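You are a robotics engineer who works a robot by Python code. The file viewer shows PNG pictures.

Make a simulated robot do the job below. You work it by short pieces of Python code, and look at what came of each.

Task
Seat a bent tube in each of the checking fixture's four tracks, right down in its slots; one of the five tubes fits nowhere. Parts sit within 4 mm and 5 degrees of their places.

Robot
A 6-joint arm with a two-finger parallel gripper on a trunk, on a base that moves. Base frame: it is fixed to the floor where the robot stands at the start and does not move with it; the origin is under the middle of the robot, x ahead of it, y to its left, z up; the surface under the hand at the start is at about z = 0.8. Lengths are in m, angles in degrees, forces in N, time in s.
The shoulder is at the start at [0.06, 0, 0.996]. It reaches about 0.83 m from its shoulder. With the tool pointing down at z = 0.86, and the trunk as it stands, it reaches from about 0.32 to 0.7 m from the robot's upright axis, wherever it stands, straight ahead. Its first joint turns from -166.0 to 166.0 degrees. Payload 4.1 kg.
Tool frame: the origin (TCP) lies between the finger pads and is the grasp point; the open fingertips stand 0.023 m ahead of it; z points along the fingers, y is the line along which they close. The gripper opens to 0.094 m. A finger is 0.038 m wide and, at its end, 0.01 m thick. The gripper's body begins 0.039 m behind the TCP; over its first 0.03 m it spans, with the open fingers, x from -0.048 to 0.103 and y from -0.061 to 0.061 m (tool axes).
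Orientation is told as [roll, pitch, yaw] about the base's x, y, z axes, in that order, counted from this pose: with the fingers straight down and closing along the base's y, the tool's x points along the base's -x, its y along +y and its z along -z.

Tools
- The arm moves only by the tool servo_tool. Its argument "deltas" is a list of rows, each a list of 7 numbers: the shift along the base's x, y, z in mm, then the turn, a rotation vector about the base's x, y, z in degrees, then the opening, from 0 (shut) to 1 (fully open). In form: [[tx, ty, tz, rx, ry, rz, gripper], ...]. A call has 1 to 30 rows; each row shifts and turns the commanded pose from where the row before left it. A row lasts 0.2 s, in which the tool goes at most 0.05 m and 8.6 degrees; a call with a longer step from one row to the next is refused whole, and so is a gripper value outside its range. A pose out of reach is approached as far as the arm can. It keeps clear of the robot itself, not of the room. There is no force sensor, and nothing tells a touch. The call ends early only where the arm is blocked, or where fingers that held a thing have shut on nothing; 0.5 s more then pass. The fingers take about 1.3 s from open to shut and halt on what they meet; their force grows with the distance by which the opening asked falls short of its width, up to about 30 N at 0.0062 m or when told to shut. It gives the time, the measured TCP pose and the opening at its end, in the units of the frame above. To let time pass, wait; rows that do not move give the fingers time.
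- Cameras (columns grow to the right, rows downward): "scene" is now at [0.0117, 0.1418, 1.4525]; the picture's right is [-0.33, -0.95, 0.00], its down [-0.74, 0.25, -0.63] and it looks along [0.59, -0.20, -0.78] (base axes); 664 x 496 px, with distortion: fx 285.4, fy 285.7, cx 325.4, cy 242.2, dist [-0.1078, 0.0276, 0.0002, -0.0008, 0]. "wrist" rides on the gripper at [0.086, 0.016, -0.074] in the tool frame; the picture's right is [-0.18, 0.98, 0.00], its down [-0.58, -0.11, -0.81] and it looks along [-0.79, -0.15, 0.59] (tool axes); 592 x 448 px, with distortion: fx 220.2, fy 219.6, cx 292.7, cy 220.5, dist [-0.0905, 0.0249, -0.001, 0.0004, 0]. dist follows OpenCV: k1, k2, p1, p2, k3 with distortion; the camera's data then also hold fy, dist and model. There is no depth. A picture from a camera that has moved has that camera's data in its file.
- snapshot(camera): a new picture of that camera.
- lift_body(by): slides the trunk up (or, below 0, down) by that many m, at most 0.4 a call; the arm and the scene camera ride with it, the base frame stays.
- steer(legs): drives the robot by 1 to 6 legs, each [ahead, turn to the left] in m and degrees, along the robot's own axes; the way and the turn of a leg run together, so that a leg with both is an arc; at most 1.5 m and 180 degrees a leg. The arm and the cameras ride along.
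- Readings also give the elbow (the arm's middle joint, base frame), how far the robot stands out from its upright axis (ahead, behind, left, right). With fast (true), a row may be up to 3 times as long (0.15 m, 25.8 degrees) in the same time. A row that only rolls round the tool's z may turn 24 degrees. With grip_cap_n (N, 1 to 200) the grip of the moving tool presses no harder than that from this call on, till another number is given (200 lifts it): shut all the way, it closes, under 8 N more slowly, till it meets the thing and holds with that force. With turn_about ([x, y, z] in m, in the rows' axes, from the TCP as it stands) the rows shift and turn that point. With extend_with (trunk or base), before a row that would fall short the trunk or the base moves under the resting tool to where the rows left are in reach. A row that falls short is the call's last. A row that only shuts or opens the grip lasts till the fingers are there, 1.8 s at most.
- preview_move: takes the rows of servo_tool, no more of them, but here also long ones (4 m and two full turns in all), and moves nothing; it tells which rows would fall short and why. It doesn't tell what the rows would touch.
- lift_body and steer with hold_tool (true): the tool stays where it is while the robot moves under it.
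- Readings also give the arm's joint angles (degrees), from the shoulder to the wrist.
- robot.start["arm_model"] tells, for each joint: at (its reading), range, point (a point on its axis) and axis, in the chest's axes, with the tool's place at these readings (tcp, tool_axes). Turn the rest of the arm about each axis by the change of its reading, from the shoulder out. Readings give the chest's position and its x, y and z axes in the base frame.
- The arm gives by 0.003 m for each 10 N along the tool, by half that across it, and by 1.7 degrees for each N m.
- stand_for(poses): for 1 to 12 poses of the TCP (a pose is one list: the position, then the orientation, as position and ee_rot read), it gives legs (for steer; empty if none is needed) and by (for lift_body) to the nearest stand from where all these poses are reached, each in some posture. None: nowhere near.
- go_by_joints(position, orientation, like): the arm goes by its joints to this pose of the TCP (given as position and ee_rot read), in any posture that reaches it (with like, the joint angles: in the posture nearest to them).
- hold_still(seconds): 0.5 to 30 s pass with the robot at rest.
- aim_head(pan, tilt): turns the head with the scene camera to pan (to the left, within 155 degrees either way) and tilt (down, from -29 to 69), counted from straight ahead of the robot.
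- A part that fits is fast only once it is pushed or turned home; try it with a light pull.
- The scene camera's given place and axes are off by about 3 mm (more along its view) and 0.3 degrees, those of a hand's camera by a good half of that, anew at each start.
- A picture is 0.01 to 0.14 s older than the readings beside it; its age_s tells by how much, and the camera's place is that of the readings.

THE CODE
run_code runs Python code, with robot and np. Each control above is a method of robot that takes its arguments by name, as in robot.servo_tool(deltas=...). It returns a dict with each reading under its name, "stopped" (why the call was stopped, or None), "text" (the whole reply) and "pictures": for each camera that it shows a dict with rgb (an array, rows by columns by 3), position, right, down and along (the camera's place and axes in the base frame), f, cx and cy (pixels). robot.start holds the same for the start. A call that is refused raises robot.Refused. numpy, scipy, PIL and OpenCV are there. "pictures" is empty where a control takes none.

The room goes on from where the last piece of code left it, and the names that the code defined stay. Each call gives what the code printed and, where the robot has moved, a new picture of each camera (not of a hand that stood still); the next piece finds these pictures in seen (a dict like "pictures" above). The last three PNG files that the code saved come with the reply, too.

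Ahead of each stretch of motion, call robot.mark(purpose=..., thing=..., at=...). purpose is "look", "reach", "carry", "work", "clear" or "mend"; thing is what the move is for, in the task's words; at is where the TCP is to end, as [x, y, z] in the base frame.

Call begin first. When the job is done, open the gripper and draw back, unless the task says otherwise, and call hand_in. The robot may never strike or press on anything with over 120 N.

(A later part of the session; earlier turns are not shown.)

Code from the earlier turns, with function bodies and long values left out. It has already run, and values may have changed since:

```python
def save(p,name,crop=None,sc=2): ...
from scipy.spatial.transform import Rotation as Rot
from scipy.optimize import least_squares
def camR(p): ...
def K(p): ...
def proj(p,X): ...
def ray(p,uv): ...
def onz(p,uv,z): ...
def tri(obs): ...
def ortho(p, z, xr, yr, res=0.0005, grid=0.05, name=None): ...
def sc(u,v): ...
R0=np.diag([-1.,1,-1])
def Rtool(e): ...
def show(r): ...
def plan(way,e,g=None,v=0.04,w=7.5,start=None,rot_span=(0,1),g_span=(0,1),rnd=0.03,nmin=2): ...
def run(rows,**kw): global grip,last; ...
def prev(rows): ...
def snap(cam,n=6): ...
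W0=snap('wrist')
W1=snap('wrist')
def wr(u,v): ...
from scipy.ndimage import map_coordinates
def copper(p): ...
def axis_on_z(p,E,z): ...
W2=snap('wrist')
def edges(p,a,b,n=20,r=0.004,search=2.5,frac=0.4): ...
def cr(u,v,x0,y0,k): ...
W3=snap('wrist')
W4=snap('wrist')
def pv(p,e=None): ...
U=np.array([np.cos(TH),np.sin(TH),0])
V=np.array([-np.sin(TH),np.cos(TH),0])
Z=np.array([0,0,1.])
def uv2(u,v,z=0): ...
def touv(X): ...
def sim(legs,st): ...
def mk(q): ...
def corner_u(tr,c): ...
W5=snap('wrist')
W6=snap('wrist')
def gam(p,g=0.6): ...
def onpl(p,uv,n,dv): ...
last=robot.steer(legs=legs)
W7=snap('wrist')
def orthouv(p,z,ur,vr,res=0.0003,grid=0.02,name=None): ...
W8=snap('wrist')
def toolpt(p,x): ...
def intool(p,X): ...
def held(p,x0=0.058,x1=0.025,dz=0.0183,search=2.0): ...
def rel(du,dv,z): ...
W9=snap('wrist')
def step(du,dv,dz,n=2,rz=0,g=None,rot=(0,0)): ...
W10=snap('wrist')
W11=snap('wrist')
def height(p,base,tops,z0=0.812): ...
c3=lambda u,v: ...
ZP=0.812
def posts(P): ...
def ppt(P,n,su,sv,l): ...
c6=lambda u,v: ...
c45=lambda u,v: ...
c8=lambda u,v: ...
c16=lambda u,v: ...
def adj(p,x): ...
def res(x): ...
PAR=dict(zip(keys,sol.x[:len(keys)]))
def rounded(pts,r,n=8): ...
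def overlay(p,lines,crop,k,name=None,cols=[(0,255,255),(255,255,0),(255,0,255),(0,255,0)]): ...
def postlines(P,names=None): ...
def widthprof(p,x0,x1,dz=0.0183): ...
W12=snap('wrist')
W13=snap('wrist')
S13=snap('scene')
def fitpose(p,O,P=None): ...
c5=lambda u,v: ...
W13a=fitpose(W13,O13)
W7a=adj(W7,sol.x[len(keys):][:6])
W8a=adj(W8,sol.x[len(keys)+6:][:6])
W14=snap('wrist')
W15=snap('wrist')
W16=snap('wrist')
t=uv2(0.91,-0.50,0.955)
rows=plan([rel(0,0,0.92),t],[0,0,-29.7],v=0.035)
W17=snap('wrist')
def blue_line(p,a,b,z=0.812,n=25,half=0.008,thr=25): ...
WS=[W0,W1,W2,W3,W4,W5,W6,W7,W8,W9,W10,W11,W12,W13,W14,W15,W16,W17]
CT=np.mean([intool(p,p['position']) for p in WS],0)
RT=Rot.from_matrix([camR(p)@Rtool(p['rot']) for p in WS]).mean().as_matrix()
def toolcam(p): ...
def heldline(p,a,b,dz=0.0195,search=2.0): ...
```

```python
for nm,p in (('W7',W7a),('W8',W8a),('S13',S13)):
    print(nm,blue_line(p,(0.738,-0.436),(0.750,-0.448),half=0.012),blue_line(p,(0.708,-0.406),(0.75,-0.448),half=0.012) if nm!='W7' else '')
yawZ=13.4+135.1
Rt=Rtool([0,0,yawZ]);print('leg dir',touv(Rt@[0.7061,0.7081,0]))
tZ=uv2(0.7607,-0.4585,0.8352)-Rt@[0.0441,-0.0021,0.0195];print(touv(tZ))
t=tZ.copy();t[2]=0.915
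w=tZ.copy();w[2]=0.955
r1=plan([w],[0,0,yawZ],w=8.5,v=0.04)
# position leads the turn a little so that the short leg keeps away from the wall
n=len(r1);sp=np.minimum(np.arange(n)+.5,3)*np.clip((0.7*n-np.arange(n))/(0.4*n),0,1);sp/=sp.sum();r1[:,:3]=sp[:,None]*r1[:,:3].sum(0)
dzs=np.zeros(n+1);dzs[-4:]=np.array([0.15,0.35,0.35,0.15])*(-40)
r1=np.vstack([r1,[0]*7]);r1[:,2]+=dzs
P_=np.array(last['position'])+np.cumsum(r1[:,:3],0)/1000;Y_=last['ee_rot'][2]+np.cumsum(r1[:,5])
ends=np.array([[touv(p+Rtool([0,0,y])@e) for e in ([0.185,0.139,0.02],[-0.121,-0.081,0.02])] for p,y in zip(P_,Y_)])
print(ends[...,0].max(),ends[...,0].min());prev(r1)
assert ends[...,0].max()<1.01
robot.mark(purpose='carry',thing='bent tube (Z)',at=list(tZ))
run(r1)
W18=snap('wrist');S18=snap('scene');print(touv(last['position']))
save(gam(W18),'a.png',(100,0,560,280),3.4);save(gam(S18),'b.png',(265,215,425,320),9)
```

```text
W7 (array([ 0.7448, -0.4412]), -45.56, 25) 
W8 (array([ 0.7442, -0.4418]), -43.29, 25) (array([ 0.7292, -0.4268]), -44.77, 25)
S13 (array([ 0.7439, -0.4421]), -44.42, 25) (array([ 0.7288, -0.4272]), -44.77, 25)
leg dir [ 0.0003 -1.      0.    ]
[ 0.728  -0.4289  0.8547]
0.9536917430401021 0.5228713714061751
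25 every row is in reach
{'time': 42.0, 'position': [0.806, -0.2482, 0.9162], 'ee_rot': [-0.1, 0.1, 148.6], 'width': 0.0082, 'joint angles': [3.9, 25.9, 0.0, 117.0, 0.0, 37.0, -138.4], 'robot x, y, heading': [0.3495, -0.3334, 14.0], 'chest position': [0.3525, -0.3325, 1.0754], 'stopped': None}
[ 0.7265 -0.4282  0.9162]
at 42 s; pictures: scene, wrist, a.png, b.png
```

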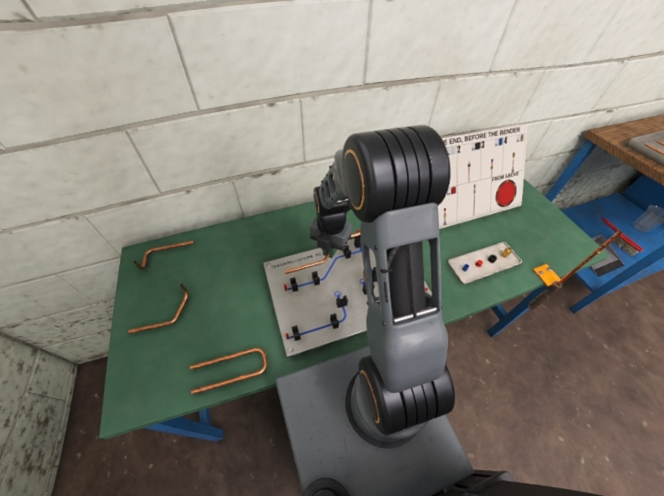

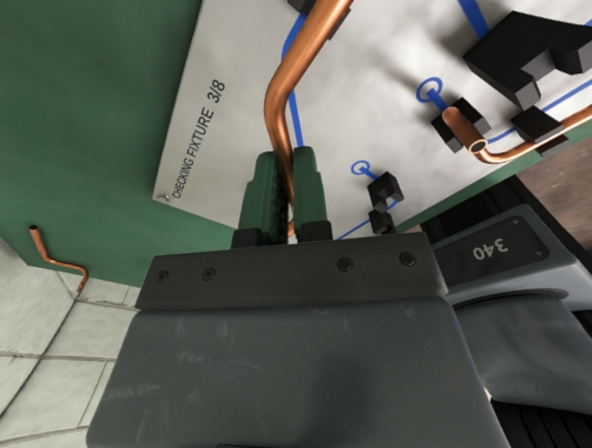

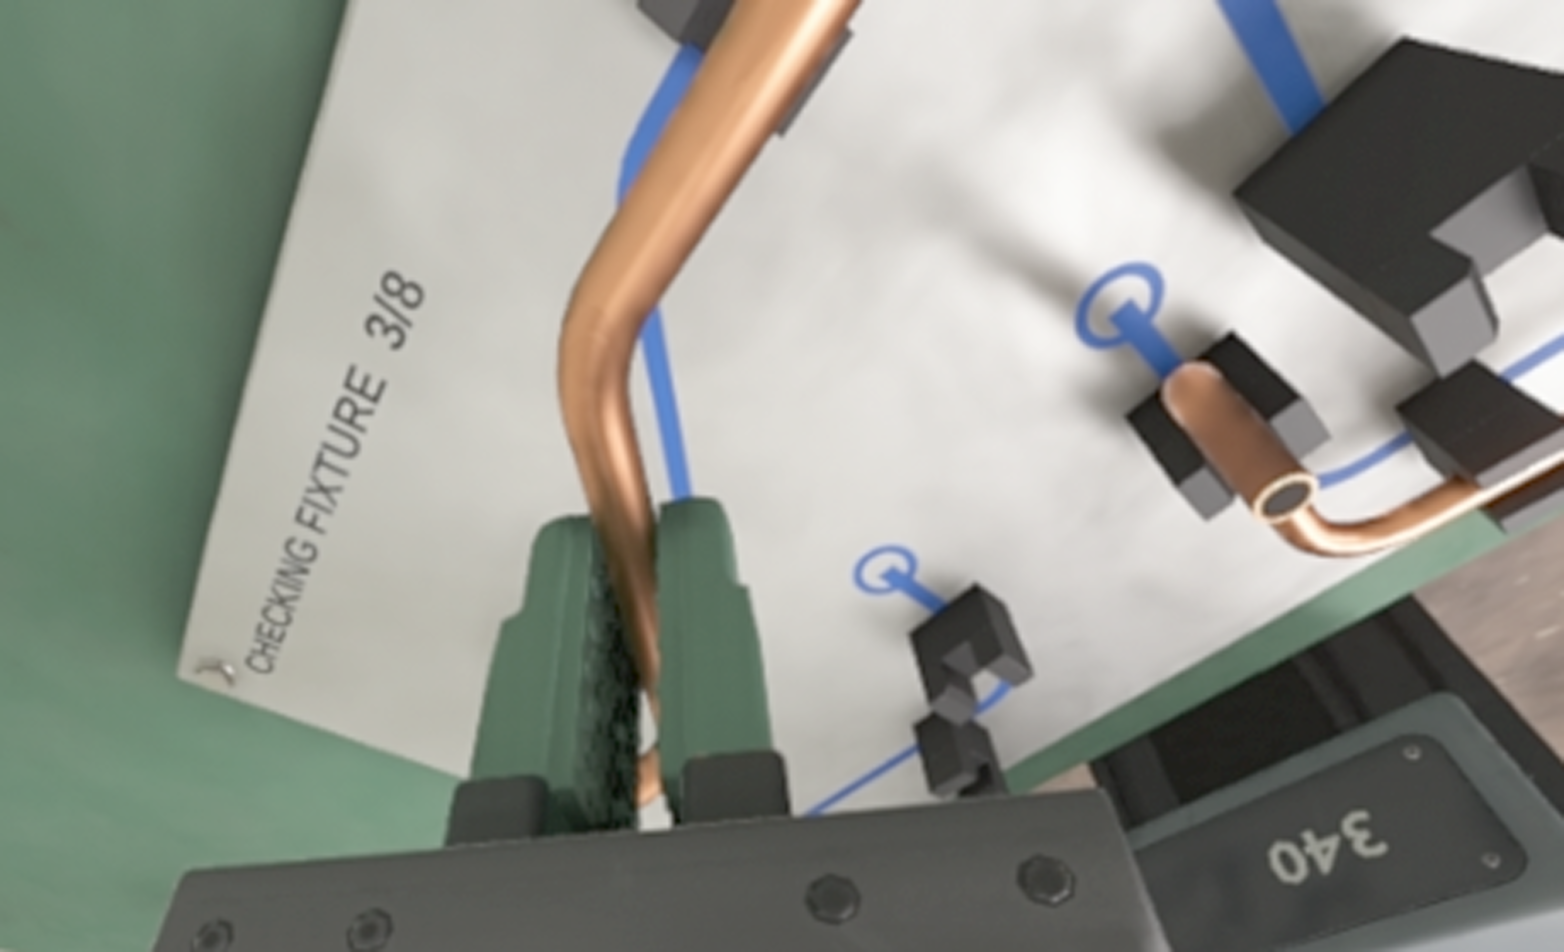

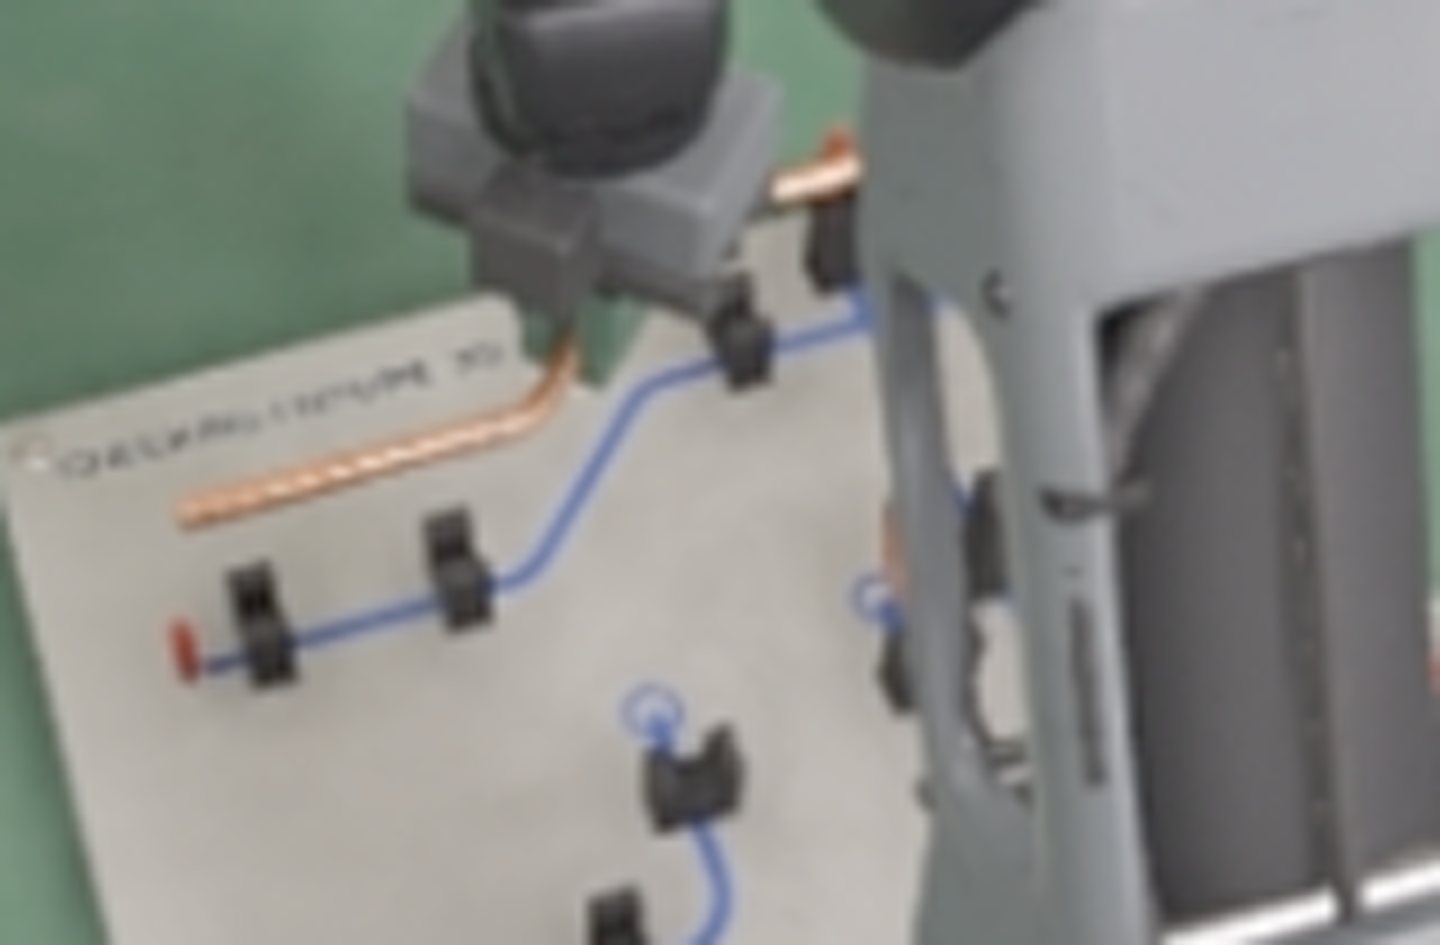

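```python
PAR.update(uZ1=0.699,vZ1=-0.309,vZ2=-0.374,uC=0.5585,vC1=-0.277,vC2=-0.382,uC3=0.606,vC=-0.418,dg=0.3023,uN=0.513,uF=0.813,vE=-0.239,vW=-0.679,uU=0.6095)
def posts(P):
    h=P['hl'];H=P['ht']
    return dict(T1=(P['uT'],P['vR'],'u',H),T2=(P['uT'],P['vL'],'u',H),T3=(P['uT2'],P['vR'],'u',H),T4=(P['uT2'],P['vL'],'u',H),
      Z3=(P['uZ'],P['vZ3'],'v',h),Z4=(P['uZ'],P['vZ4'],'v',h),A1=(P['uA'],P['vA1'],'v',h),A2=(P['uA'],P['vA2'],'v',h),A3=(P['uA3'],P['vA'],'u',h),
      Z1=(P['uZ1'],P['vZ1'],'v',h),Z2=(P['uZ1'],P['vZ2'],'v',h),C1=(P['uC'],P['vC1'],'v',h),C2=(P['uC'],P['vC2'],'v',h),C3=(P['uC3'],P['vC'],'u',h))
def segs(P):
    S=[]  # (kind, a, b, inside point) in u,v,z
    for n,(u,v,ax,h) in posts(P).items():
        def q(al,ac,z): return (u+al*P['a'],v+ac*P['b'],ZP+z*h) if ax=='u' else (u+ac*P['b'],v+al*P['a'],ZP+z*h)
        c=q(0,0,0.5)
        for s1 in (-1,1):
            S+=[(0,q(s1,-.8,0),q(s1,.8,0),c),(0,q(-.7,s1,0),q(.7,s1,0),c),(0,q(-.7,s1,1),q(.7,s1,1),c)]
            for s2 in (-1,1): S+=[(0,q(s1,s2,.1),q(s1,s2,.9),c)]
    def bl(a,b): S.append((1,(*a,ZP),(*b,ZP),(0,0,0)))
    bl((P['uZ'],-0.505),(P['uZ'],-0.533));bl((P['uZ'],-0.553),(P['uZ'],-0.593));bl((P['uZ'],-0.472),(P['uZ'],-0.482));bl((P['uZ1'],-0.32),(P['uZ1'],-0.362))
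    bl((0.708,P['dg']-0.708),(0.729,P['dg']-0.729));bl((0.731,P['dg']-0.731),(0.752,P['dg']-0.752))
    for v in (P['vL'],P['vR']): bl((0.662,v),(0.705,v));bl((0.708,v),(0.752,v))
    bl((P['uU'],-0.568),(P['uU'],-0.578));bl((P['uA'],-0.553),(P['uA'],-0.618));bl((0.585,P['vA']),(0.609,P['vA']));bl((0.631,P['vA']),(0.643,P['vA']))
    bl((P['uC'],-0.29),(P['uC'],-0.33));bl((P['uC'],-0.333),(P['uC'],-0.37));bl((0.583,P['vC']),(0.595,P['vC']));bl((0.617,P['vC']),(0.626,P['vC']))
    c=(0.66,-0.46,ZP)
    for v in np.linspace(-0.25,-0.60,6): S+=[(2,(P['uN'],v,ZP),(P['uN'],v-.06,ZP),c),(2,(P['uF'],v,ZP),(P['uF'],v-.06,ZP),c)]
    for u in np.linspace(0.525,0.74,4): S+=[(2,(u,P['vE'],ZP),(u+.06,P['vE'],ZP),c),(2,(u,P['vW'],ZP),(u+.06,P['vW'],ZP),c)]
    M=np.array([U,V,Z]);return np.array([s_[0] for s_ in S]),np.array([s_[1] for s_ in S])@M,np.array([s_[2] for s_ in S])@M,np.array([s_[3] for s_ in S])@M
def measure(p,P,rng=4):
    kd,A,B,C=segs(P);im=p['rgb'].astype(float);H,W=im.shape[:2];out=[]
    hull={}
    ss=np.arange(-rng-2.5,rng+2.51,0.25)
    for i in range(len(kd)):
        if min((A[i]-p['position'])@p['along'],(B[i]-p['position'])@p['along'])<0.02: continue
        ua,ub,uc=proj(p,[A[i],B[i],C[i]]);L=np.linalg.norm(ub-ua)
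        if L<2.5 or L>400: continue
        if kd[i]==2:
            o=np.cross(B[i]-A[i],Z);o*=np.sign(o@(A[i]-C[i]))
            if (p['position']-A[i])@o>0: continue
        for t in np.linspace(0,1,int(np.clip(L/3,2,7))):
            X=A[i]+(B[i]-A[i])*t;x0,x1,xi=proj(p,[X,X+(B[i]-A[i])*0.01,X+(C[i]-X)*0.02]);d=(x1-x0)/np.linalg.norm(x1-x0);n=np.array([-d[1],d[0]])
            if kd[i]!=1 and n@(x0-xi)<0: n=-n
            s_=ss
            if kd[i]==1:
                o=np.cross(B[i]-A[i],Z);o/=np.linalg.norm(o);hw=abs((proj(p,X+o*0.0025)[0]-x0)@n);s_=np.arange(-rng-2.5-hw,rng+2.51+hw,0.25)
            uv=x0+s_[:,None]*n
            if uv.min()<1 or uv[:,0].max()>W-2 or uv[:,1].max()>H-2: continue
            c=np.stack([map_coordinates(im[...,k],[uv[:,1],uv[:,0]],order=1) for k in range(3)],1);Y=c@[.299,.587,.114]
            plate=lambda j:Y[j]>105 and np.ptp(c[j])<24
            if kd[i]==1:
                f=c[:,2]-c[:,0]
                if f.max()<25 or not(plate(0) and plate(-1)): continue
                g=np.linspace(Y[0],Y[-1],len(Y))-Y;w=np.clip(g-0.3*g.max(),0,None)
                if f[np.argmax(g)]<20: continue
                off=w@s_/w.sum()
            else:
                g=np.gradient(Y)*(1 if kd[i]==0 else -1);j=9+np.argmax(g[9:-9])
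                if kd[i]==0 and not(plate(j+8) and Y[j-8]<0.6*Y[j+8] and np.ptp(c[j-8])<16): continue
                if kd[i]==2 and not(plate(j-9) and c[j+9,1]>c[j+9,0]+12 and Y[j+9]<0.8*Y[j-9]): continue
                w=np.clip(g[j-7:j+8],0,None);off=w@s_[j-7:j+8]/w.sum()
            out.append((i,t,*(x0+off*n),*n))
    return np.array(out)
def edge_res(p,SG,M):
    i=M[:,0].astype(int);X=SG[1][i]+(SG[2][i]-SG[1][i])*M[:,1:2];return ((proj(p,X)-M[:,2:4])*M[:,4:6]).sum(1)
def track(p,P=None,e0=None,verbose=True,sig=(0.002,0.007)):
    P=P or PAR;SG=segs(P);e=np.zeros(6) if e0 is None else e0
    for rng,fs in ((6,4),(3,2),(1.5,1)):
        M=measure(adj(p,e),P,rng)
        s_=least_squares(lambda e:np.r_[edge_res(adj(p,e),SG,M)/0.3,e[:3]/sig[0],e[3:]/sig[1]],e,x_scale=0.001,loss='cauchy',f_scale=fs);e=s_.x
    if verbose: print('n',len(M),'corr',e,'med',round(np.median(abs(s_.fun[:-6]))*0.3,3))
    q=adj(p,e);q['e']=e;q['M']=M;return q
VW=[W6,W7,W8,W9,W11,W12,W13,W18,S13,S18]
for it in range(2):
    Q=[track(p) for p in VW];keys=[k for k in PAR if k!='dep'];x00=np.array([PAR[k] for k in keys])
    def res(x):
        P=dict(PAR);P.update(zip(keys,x[:len(keys)]));SG=segs(P);out=[(x[:len(keys)]-x00)/0.005]
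        for i,(p,q) in enumerate(zip(VW,Q)):
            e=x[len(keys)+6*i:][:6];out+=[edge_res(adj(p,e),SG,q['M'])/0.3,e[:3]/(0.0015 if p['f']<250 else 0.004),e[3:]/0.006]
        return np.concatenate(out)
    sol=least_squares(res,np.r_[x00,np.concatenate([q['e'] for q in Q])],loss='cauchy',x_scale=0.001,max_nfev=25)
    PAR.update(zip(keys,sol.x[:len(keys)]));print({k:round(float(v),4) for k,v in PAR.items()})
W18a=track(W18);overlay(gam(W18a),postlines(PAR,['Z3','T2','A3','A2','C2','C3']),(100,0,560,280),3,'a.png');
```

```text
n 123 corr [ 0.0003 -0.0011  0.0033  0.003   0.0029 -0.0011] med 0.098
n 335 corr [ 0.0039  0.002   0.0029 -0.0121  0.0075  0.0001] med 0.292
n 205 corr [ 0.0018  0.0011  0.0038 -0.0161  0.0133 -0.0037] med 0.206
n 125 corr [ 0.0029 -0.0007  0.0019 -0.0062  0.0123 -0.003 ] med 0.293
n 125 corr [ 0.0016  0.0011  0.0034 -0.0182  0.0092 -0.0003] med 0.324
n 136 corr [ 0.0023  0.0017  0.     -0.0086  0.0022 -0.0041] med 0.273
n 272 corr [ 0.0012  0.0034  0.0022 -0.0162  0.0056 -0.0023] med 0.348
n 152 corr [ 0.0058 -0.0005 -0.0037  0.0031  0.0097  0.0022] med 0.258
n 231 corr [ 0.0011 -0.     -0.0011  0.002  -0.0005 -0.0046] med 0.187
n 161 corr [ 0.0005  0.0002 -0.003   0.0017 -0.0026 -0.004 ] med 0.173
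{'a': 0.0078, 'b': 0.0139, 'hl': 0.0317, 'ht': 0.0589, 'dep': 0.013, 'uT': 0.649, 'uT2': 0.7828, 'vR': -0.6036, 'vL': -0.5433, 'uZ': 0.7597, 'vZ3': -0.493, 'vZ4': -0.6406, 'uA': 0.5584, 'vA1': -0.6308, 'vA2': -0.5415, 'uA3': 0.6198, 'vA': -0.5032, 'uZ1': 0.6992, 'vZ1': -0.3074, 'vZ2': -0.3727, 'uC': 0.5582, 'vC1': -0.2753, 'vC2': -0.3797, 'uC3': 0.6047, 'vC': -0.4178, 'dg': 0.3016, 'uN': 0.514, 'uF': 0.8137, 'vE': -0.2378, 'vW': -0.6786, 'uU': 0.6085}
n 125 corr [-0.0002  0.0022 -0.0004  0.0028 -0.0035 -0.004 ] med 0.084
n 342 corr [ 0.0005 -0.0006 -0.0004 -0.0016 -0.0014 -0.0028] med 0.114
n 201 corr [-0.0009 -0.0001 -0.0009 -0.0077 -0.0017 -0.0034] med 0.086
n 137 corr [ 0.0007 -0.0013 -0.0029  0.0022 -0.0027 -0.0038] med 0.109
n 135 corr [-0.0007 -0.0005 -0.0026  0.0008 -0.0054 -0.0021] med 0.119
n 146 corr [ 0.0013  0.0002 -0.0027  0.0032 -0.0025 -0.0039] med 0.149
n 277 corr [-0.0007  0.0006 -0.0015 -0.0016 -0.0026 -0.0014] med 0.099
n 153 corr [ 0.0042 -0.0016 -0.0017  0.0037  0.     -0.0002] med 0.131
n 230 corr [ 0.0001  0.0011  0.0034  0.0031  0.0012 -0.0076] med 0.138
n 160 corr [-0.0001  0.0014  0.0014  0.0031 -0.0004 -0.0078] med 0.115
{'a': 0.0078, 'b': 0.0139, 'hl': 0.0318, 'ht': 0.0589, 'dep': 0.013, 'uT': 0.649, 'uT2': 0.7828, 'vR': -0.6034, 'vL': -0.5432, 'uZ': 0.7598, 'vZ3': -0.4929, 'vZ4': -0.6406, 'uA': 0.5584, 'vA1': -0.6307, 'vA2': -0.5414, 'uA3': 0.6199, 'vA': -0.503, 'uZ1': 0.6992, 'vZ1': -0.3071, 'vZ2': -0.3725, 'uC': 0.5583, 'vC1': -0.2751, 'vC2': -0.3795, 'uC3': 0.6047, 'vC': -0.4176, 'dg': 0.3019, 'uN': 0.5141, 'uF': 0.8138, 'vE': -0.2375, 'vW': -0.6785, 'uU': 0.6085}
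n 154 corr [ 0.0042 -0.0013 -0.0016  0.0034 -0.0002  0.    ] med 0.129
at 42 s; pictures: a.png
```

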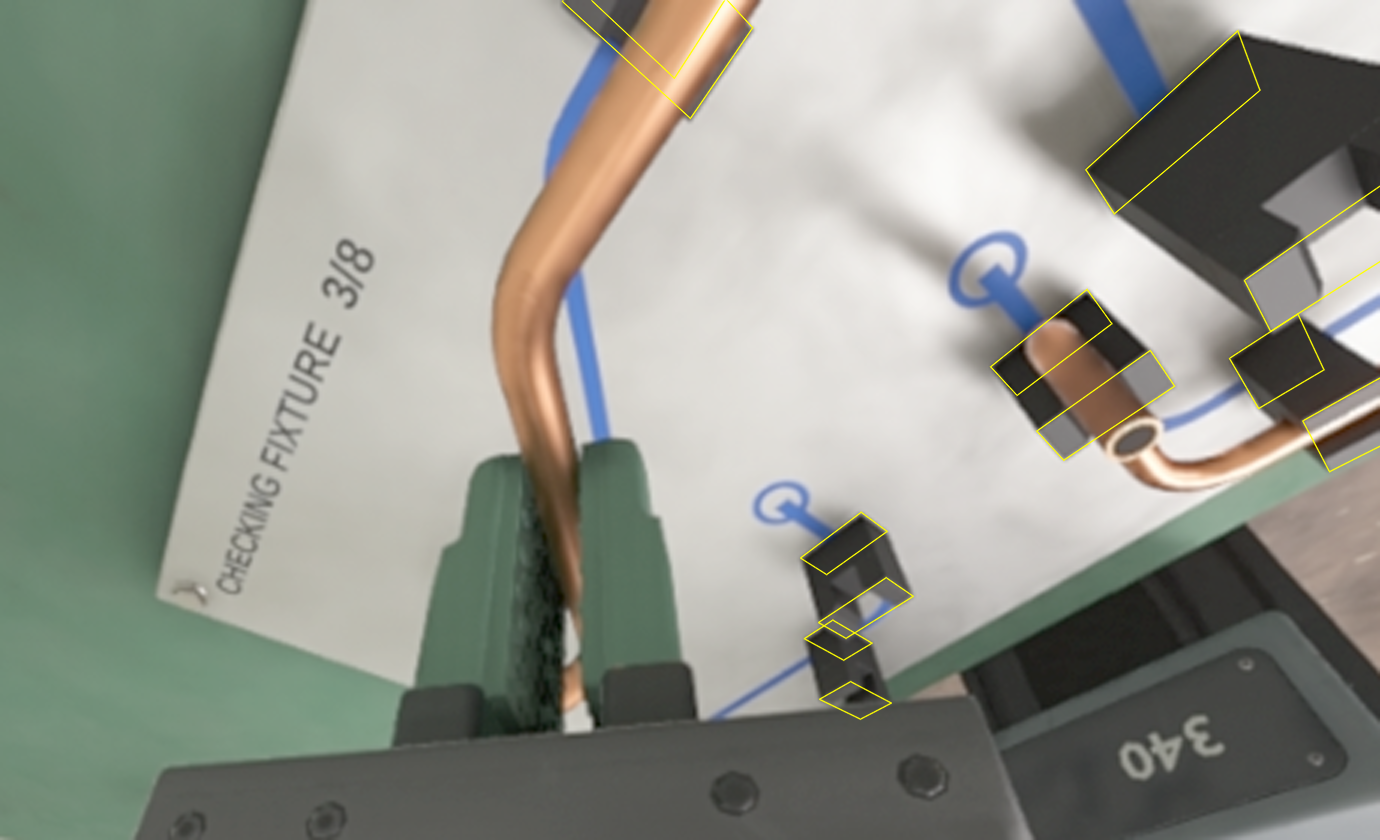

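```python
def toolpose(q):
    R=camR(q).T@RT;return q['position']-R@CT,R
def Zpts(p,dz=0.0195):
    l1=heldline(p,(0.018,-0.001),(0.031,-0.001),dz);l2=heldline(p,(0.053,0.009),(0.070,0.026),dz);print(l1[0],l2)
    d=l2[1];Vx=l2[0]+d*(l1[0][1]-l2[0][1])/d[1];d=np.array([np.cos(np.radians(45.15)),np.sin(np.radians(45.15)),0]);V2=Vx-np.array([0.0857,0.0002,0])
    return np.array([Vx+d*0.2,Vx,V2,V2-d*0.108])
ZT=np.array([[0.7598,-0.6579],[0.7598,-0.4579],[0.6992,-0.3973],[0.6992,-0.2893]])
def Zerr(W,S):
    q=track(W);o,R=toolpose(q);X=touv(o+Zpts(W)@R.T);print('tool',touv(o),Rot.from_matrix(R@R0).as_euler('xyz',degrees=True))
    print('err mm',((X[:,:2]-ZT)*1000).round(1).tolist(),'z',X[:,2])
    qs=track(S);z=X[2:,2].mean();c,d,yw,dia,sd=axis_on_z(qs,edges(qs,uv2(0.6992,-0.297,z),uv2(0.6992,-0.38,z),r=0.0048,search=3,frac=0.3),z);print('scene short leg',touv(c),yw-13.4)
    return q,qs,X
q,qs,X=Zerr(W18,S18)
overlay(gam(qs),postlines(PAR,['Z1','Z2','Z3'])+[(0,rounded(X@np.array([U,V,Z]),0.022))],(275,225,375,300),14,'a.png');
```

```text
n 154 corr [ 0.0042 -0.0013 -0.0016  0.0034 -0.0002  0.    ] med 0.129
[ 0.0244 -0.0019  0.0195] (array([0.0612, 0.0152, 0.0195]), array([0.7046, 0.7096, 0.    ]), np.float64(45.2), np.float64(9.4))
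tool [ 0.7307 -0.4288  0.9148] [ -0.1099   0.0042 148.7085]
err mm [[4.3, -0.8], [3.8, -0.8], [3.6, -1.0], [3.3, -1.0]] z [0.8951 0.8953 0.8953 0.8955]
n 160 corr [-0.0002  0.0014  0.0017  0.0034 -0.0003 -0.0079] med 0.111
scene short leg [ 0.7036 -0.3387  0.8954] -90.00772167490193
at 42 s; pictures: a.png
```

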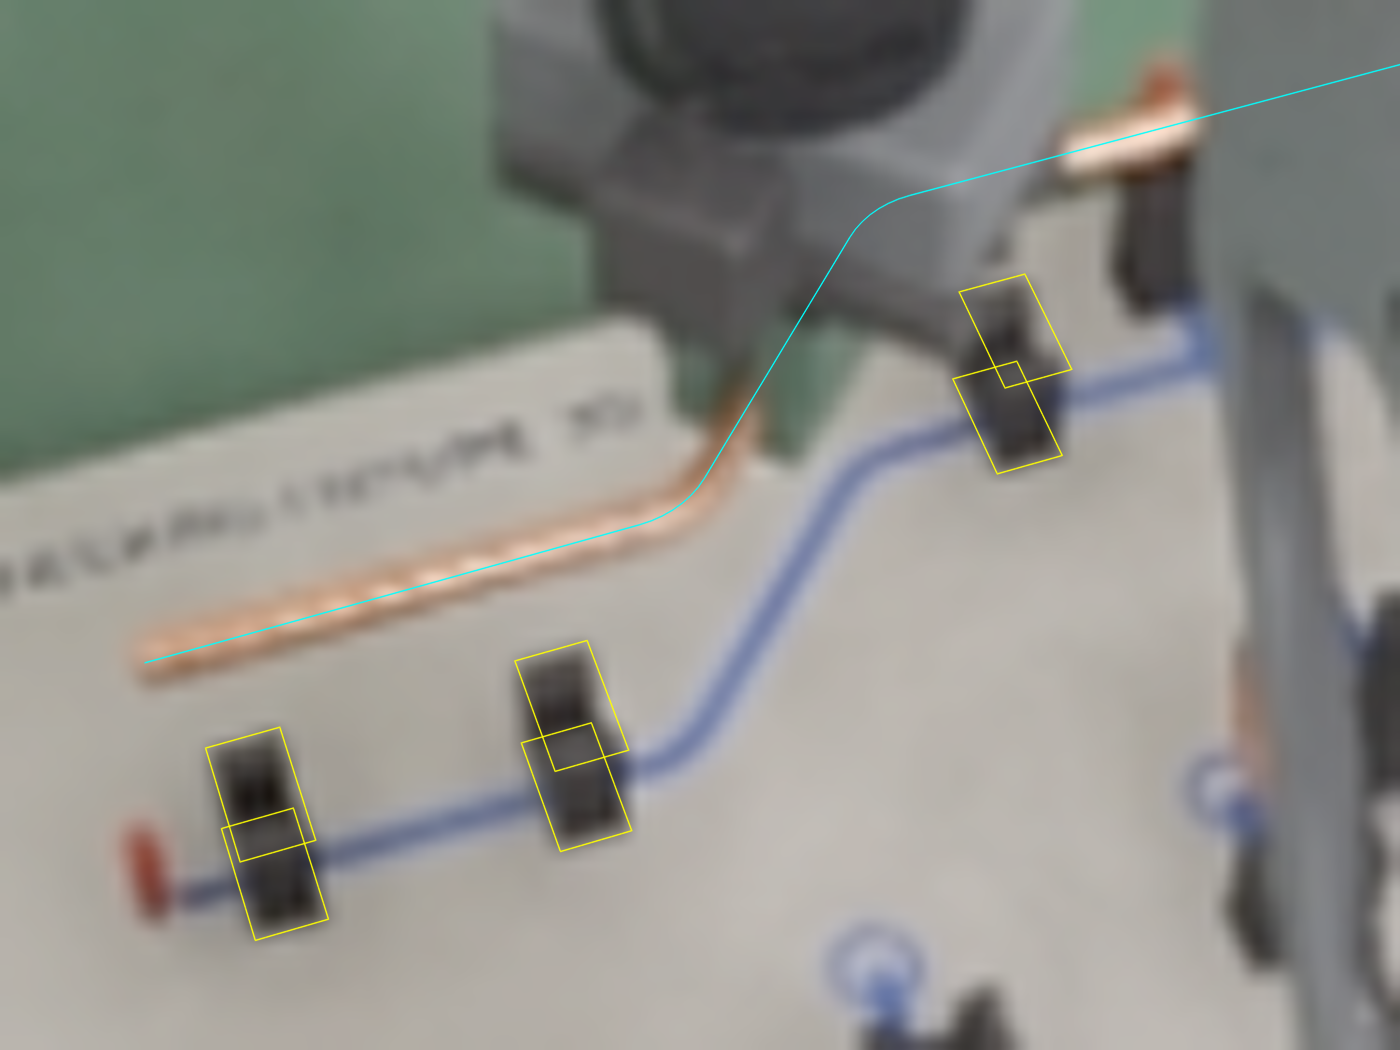

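```python
run(step(-3.0,0.7,-24,n=2,rz=-0.15)+step(-0.7,0.2,-16,n=2))
W19=snap('wrist');S19=snap('scene');print(touv(last['position']))
q,qs,X=Zerr(W19,S19)
overlay(gam(q),postlines(PAR,['Z3','T2','A3','A2','C2','C3']),(100,0,560,280),3,'a.png');
```

```text
{'time': 43.1, 'position': [0.8041, -0.2475, 0.8746], 'ee_rot': [0.0, 0.1, 148.6], 'width': 0.0082, 'joint angles': [3.9, 31.5, 0.0, 117.6, 0.0, 30.8, -138.4], 'robot x, y, heading': [0.3495, -0.3334, 14.0], 'chest position': [0.3526, -0.3325, 1.0754], 'stopped': None}
[ 0.7249 -0.4271  0.8746]
n 121 corr [ 0.0035  0.     -0.0023  0.002   0.0044 -0.0023] med 0.136
[ 0.0244 -0.002   0.0195] (array([0.0612, 0.0152, 0.0195]), array([ 0.7038,  0.7104, -0.    ]), np.float64(45.27), np.float64(9.48))
tool [ 0.7279 -0.4287  0.8736] [ -0.0742  -0.1892 148.6456]
err mm [[1.3, -0.5], [0.9, -0.5], [0.8, -0.7], [0.6, -0.7]] z [0.8533 0.854  0.8543 0.8546]
n 132 corr [ 0.0002  0.0046  0.0035 -0.0005  0.0012 -0.0095] med 0.108
scene short leg [ 0.7003 -0.3386  0.8544] -90.20509898063702
at 43 s; pictures: scene, wrist, a.png
```

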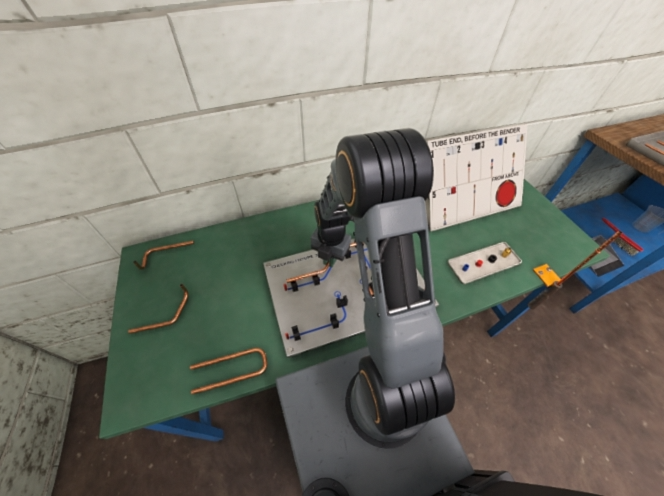

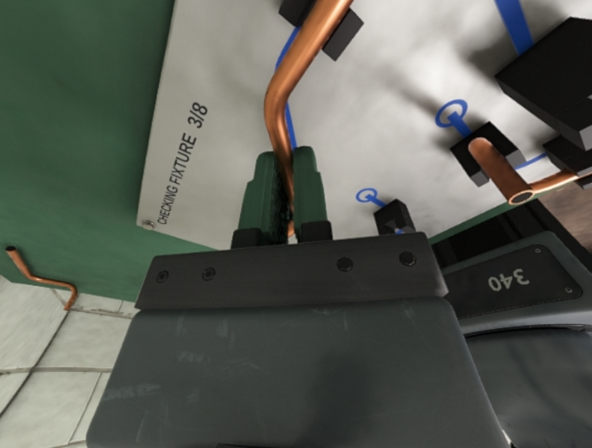

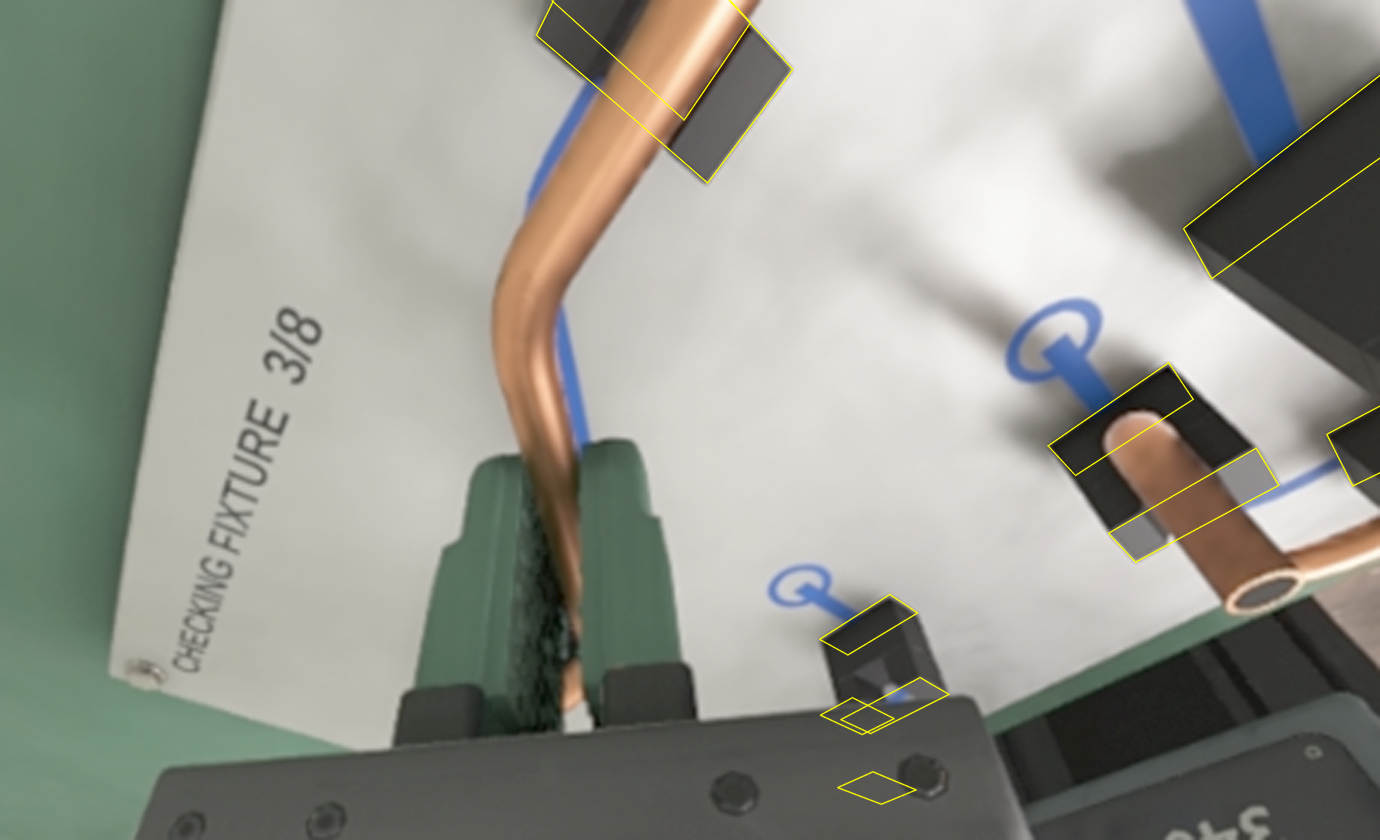

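```python
run(step(-0.8,0.5,-5,n=1,rz=-0.1)+step(0,0,-15.5,n=4))
W20=snap('wrist');S20=snap('scene');print(touv(last['position']))
q,qs,X=Zerr(W20,S20)
overlay(gam(q),postlines(PAR,['Z3','T2','A3']),(100,0,560,280),3,'a.png');
save(gam(S20),'b.png',(265,215,425,320),9)
```

```text
{'time': 44.5, 'position': [0.8025, -0.2484, 0.8581], 'ee_rot': [0.0, 0.0, 148.6], 'width': 0.0082, 'joint angles': [3.8, 34.3, 0.0, 117.4, 0.0, 28.4, -138.3], 'robot x, y, heading': [0.3495, -0.3334, 14.0], 'chest position': [0.3524, -0.3325, 1.0755], 'stopped': None}
[ 0.7231 -0.4276  0.8581]
n 91 corr [ 0.0035 -0.001  -0.0036  0.0029  0.0028  0.0007] med 0.096
[ 0.0244 -0.0018  0.0195] (array([0.0611, 0.0153, 0.0195]), array([ 0.6676,  0.7445, -0.    ]), np.float64(48.12), np.float64(9.39))
tool [ 0.727  -0.4282  0.8551] [ -0.092   -0.1439 148.6423]
err mm [[1.2, -1.1], [0.9, -1.1], [0.8, -1.2], [0.6, -1.2]] z [0.8349 0.8355 0.8357 0.836 ]
n 142 corr [ 0.0006  0.0029  0.0038  0.0015  0.002  -0.0088] med 0.147
scene short leg [ 0.7001 -0.3385  0.8359] -90.29062735458328
at 45 s; pictures: scene, wrist, a.png, b.png
```

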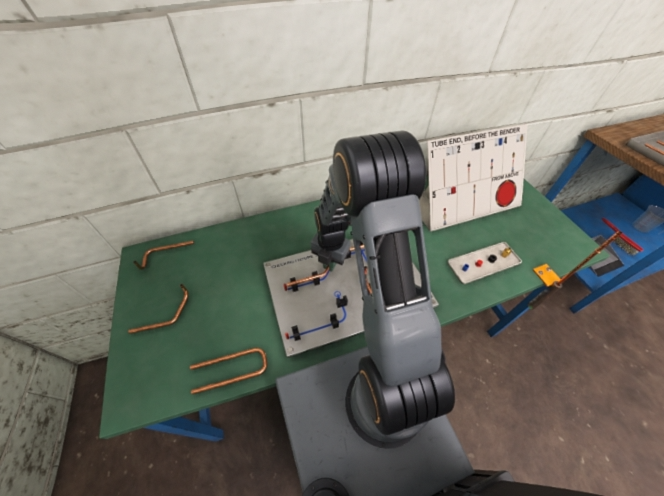

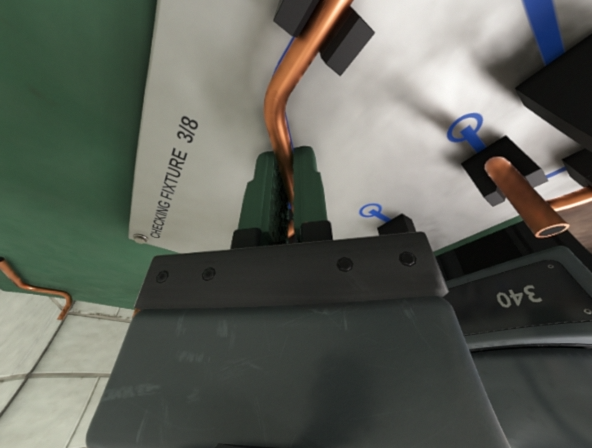

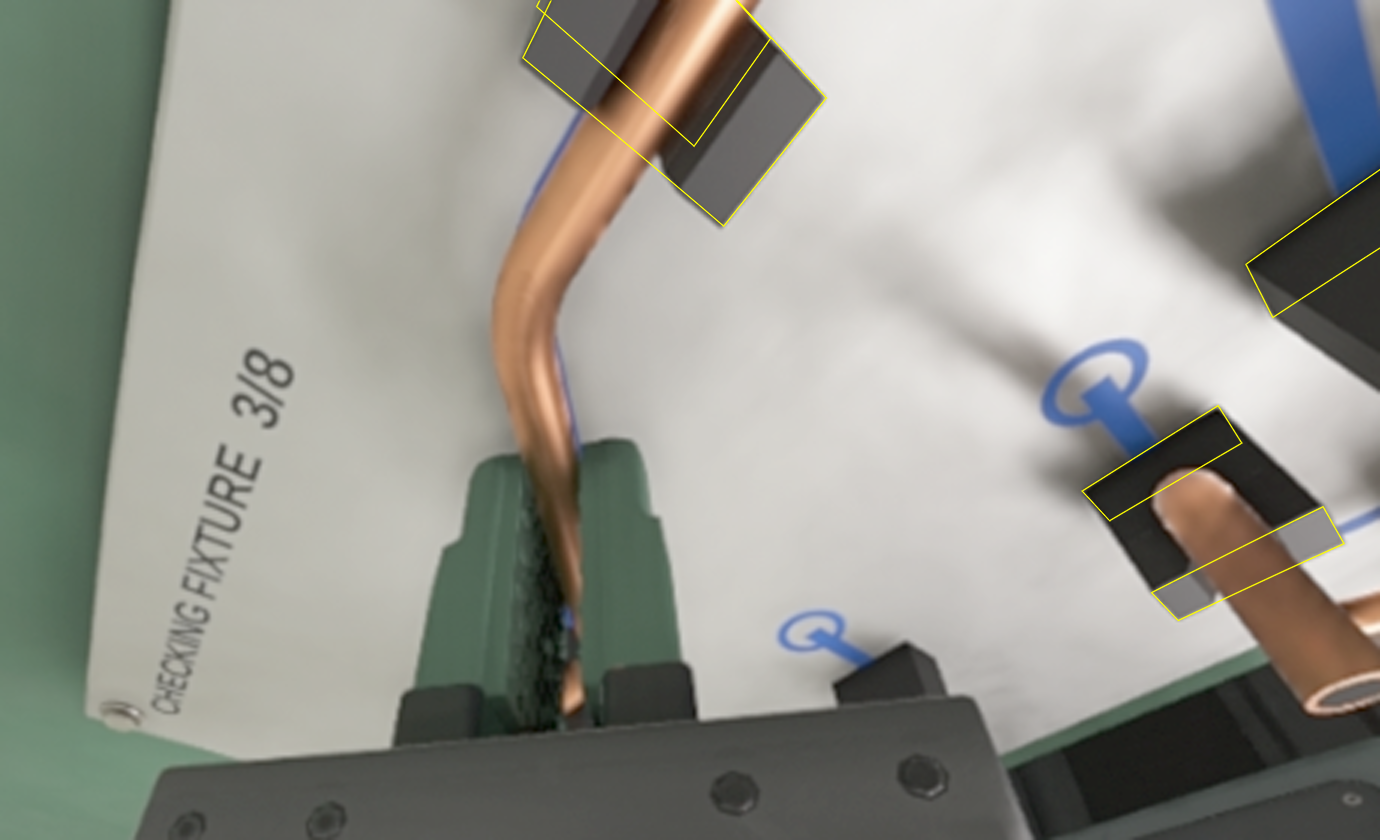

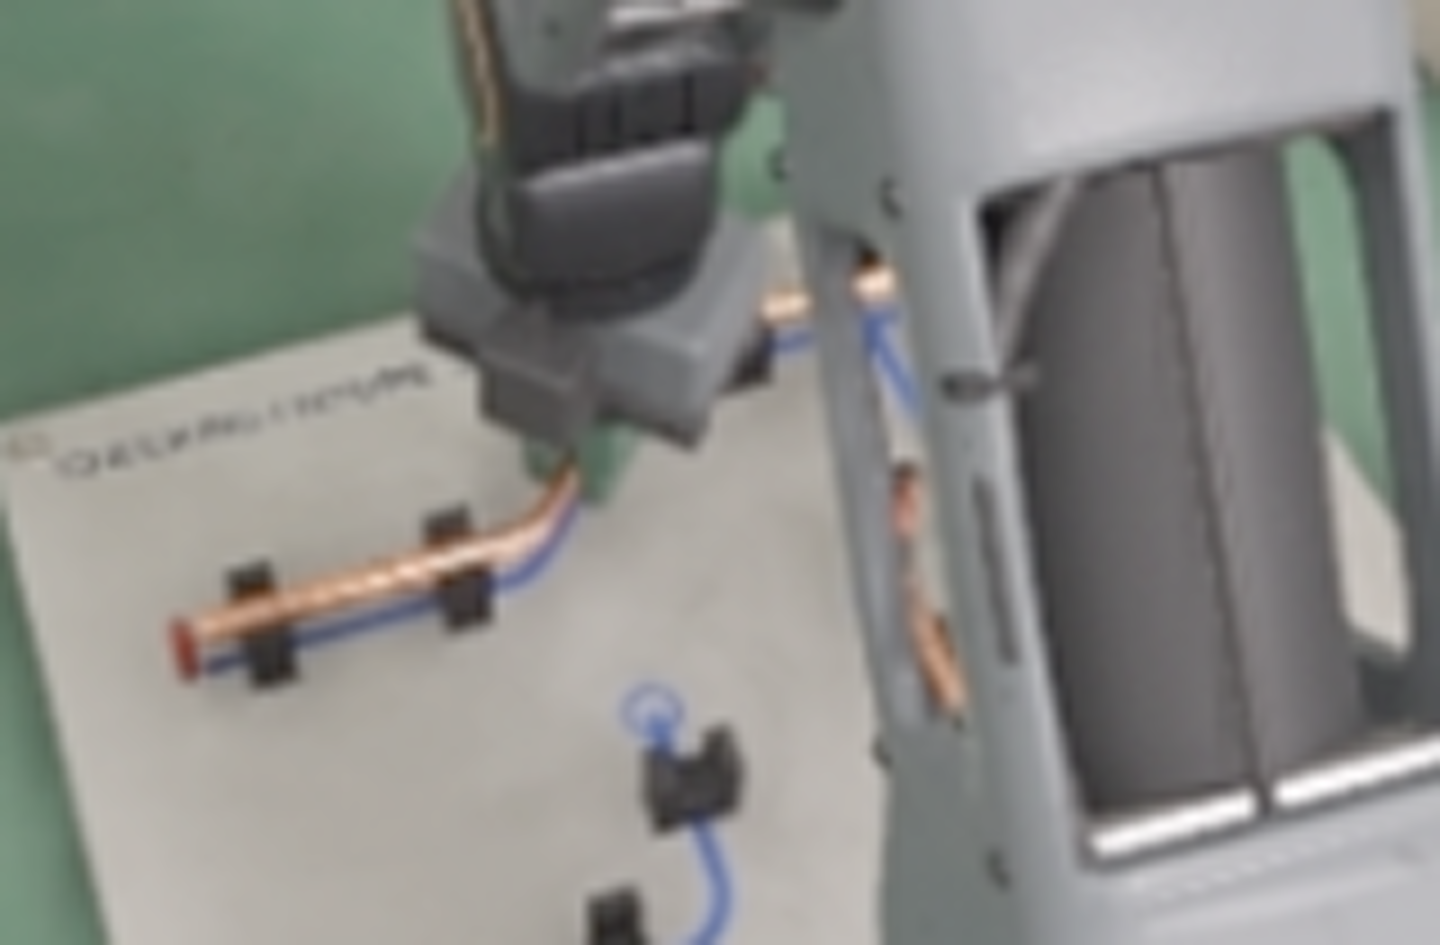

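```python
z=0.8048
def leg(p,a,b,z=0.8048,search=3):
    c,d,yw,dia,sd=axis_on_z(p,edges(p,uv2(*a,z),uv2(*b,z),r=0.0048,frac=0.3,search=search),z);return touv(c),round(yw-13.4,2),round(dia,4),round(sd,4)
S13a=track(S13)
print(leg(S13a,(0.558,-0.02),(0.556,-0.14)),leg(S13a,(0.498,-0.02),(0.496,-0.14)),leg(S13a,(0.52,-0.19),(0.534,-0.19)))
orthouv(gam(S13a),z,(0.44,0.66),(-0.25,0.05),0.0003,name='b.png');
robot.mark(purpose='clear',thing='bent tube (Z)',at=list(rel(0,0,0.94)))
run([[0,0,1,0,0,0,0.15],[0,0,1,0,0,0,0.3],[0,0,1,0,0,0,0.4],[0,0,0,0,0,0,0.4],[0,0,8,0,0,0,0.4],[0,0,25,0,0,0,0.45],[-3,4,30,0,0,-2,0.5],[-6,10,20,0,0,-4,0.5]])
W21=snap('wrist');S21=snap('scene')
zs=0.8356
TZ=rounded([uv2(*x,zs) for x in ZT],0.022)
TA=rounded([uv2(0.5584,-0.6487,zs),uv2(0.5584,-0.503,zs),uv2(0.655,-0.503,zs),uv2(0.655,-0.503,zs+0.05)],0.022)
q=track(W21);overlay(gam(q),[(0,TZ),(0,TA)],(100,0,560,280),3,'a.png');
```

```text
n 232 corr [-0.      0.0012  0.0038  0.0032  0.0013 -0.0076] med 0.144
(array([ 0.5593, -0.0798,  0.8048]), np.float64(-91.18), np.float64(0.0115), np.float64(0.0001)) (array([ 0.4993, -0.0799,  0.8048]), np.float64(-91.2), np.float64(0.0116), np.float64(0.0002)) (array([ 0.5273, -0.1821,  0.8048]), np.float64(-0.61), np.float64(0.0113), np.float64(0.0001))
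{'time': 46.6, 'position': [0.7924, -0.2332, 0.9411], 'ee_rot': [0.1, -0.2, 142.3], 'width': 0.0469, 'joint angles': [1.5, 21.2, 0.0, 118.8, 0.0, 40.1, -129.6], 'robot x, y, heading': [0.3495, -0.3334, 14.0], 'chest position': [0.3528, -0.3326, 1.0754], 'stopped': None}
n 156 corr [ 0.0019 -0.0002 -0.0017  0.0038  0.0016  0.0031] med 0.114
at 47 s; pictures: scene, wrist, b.png, a.png
```

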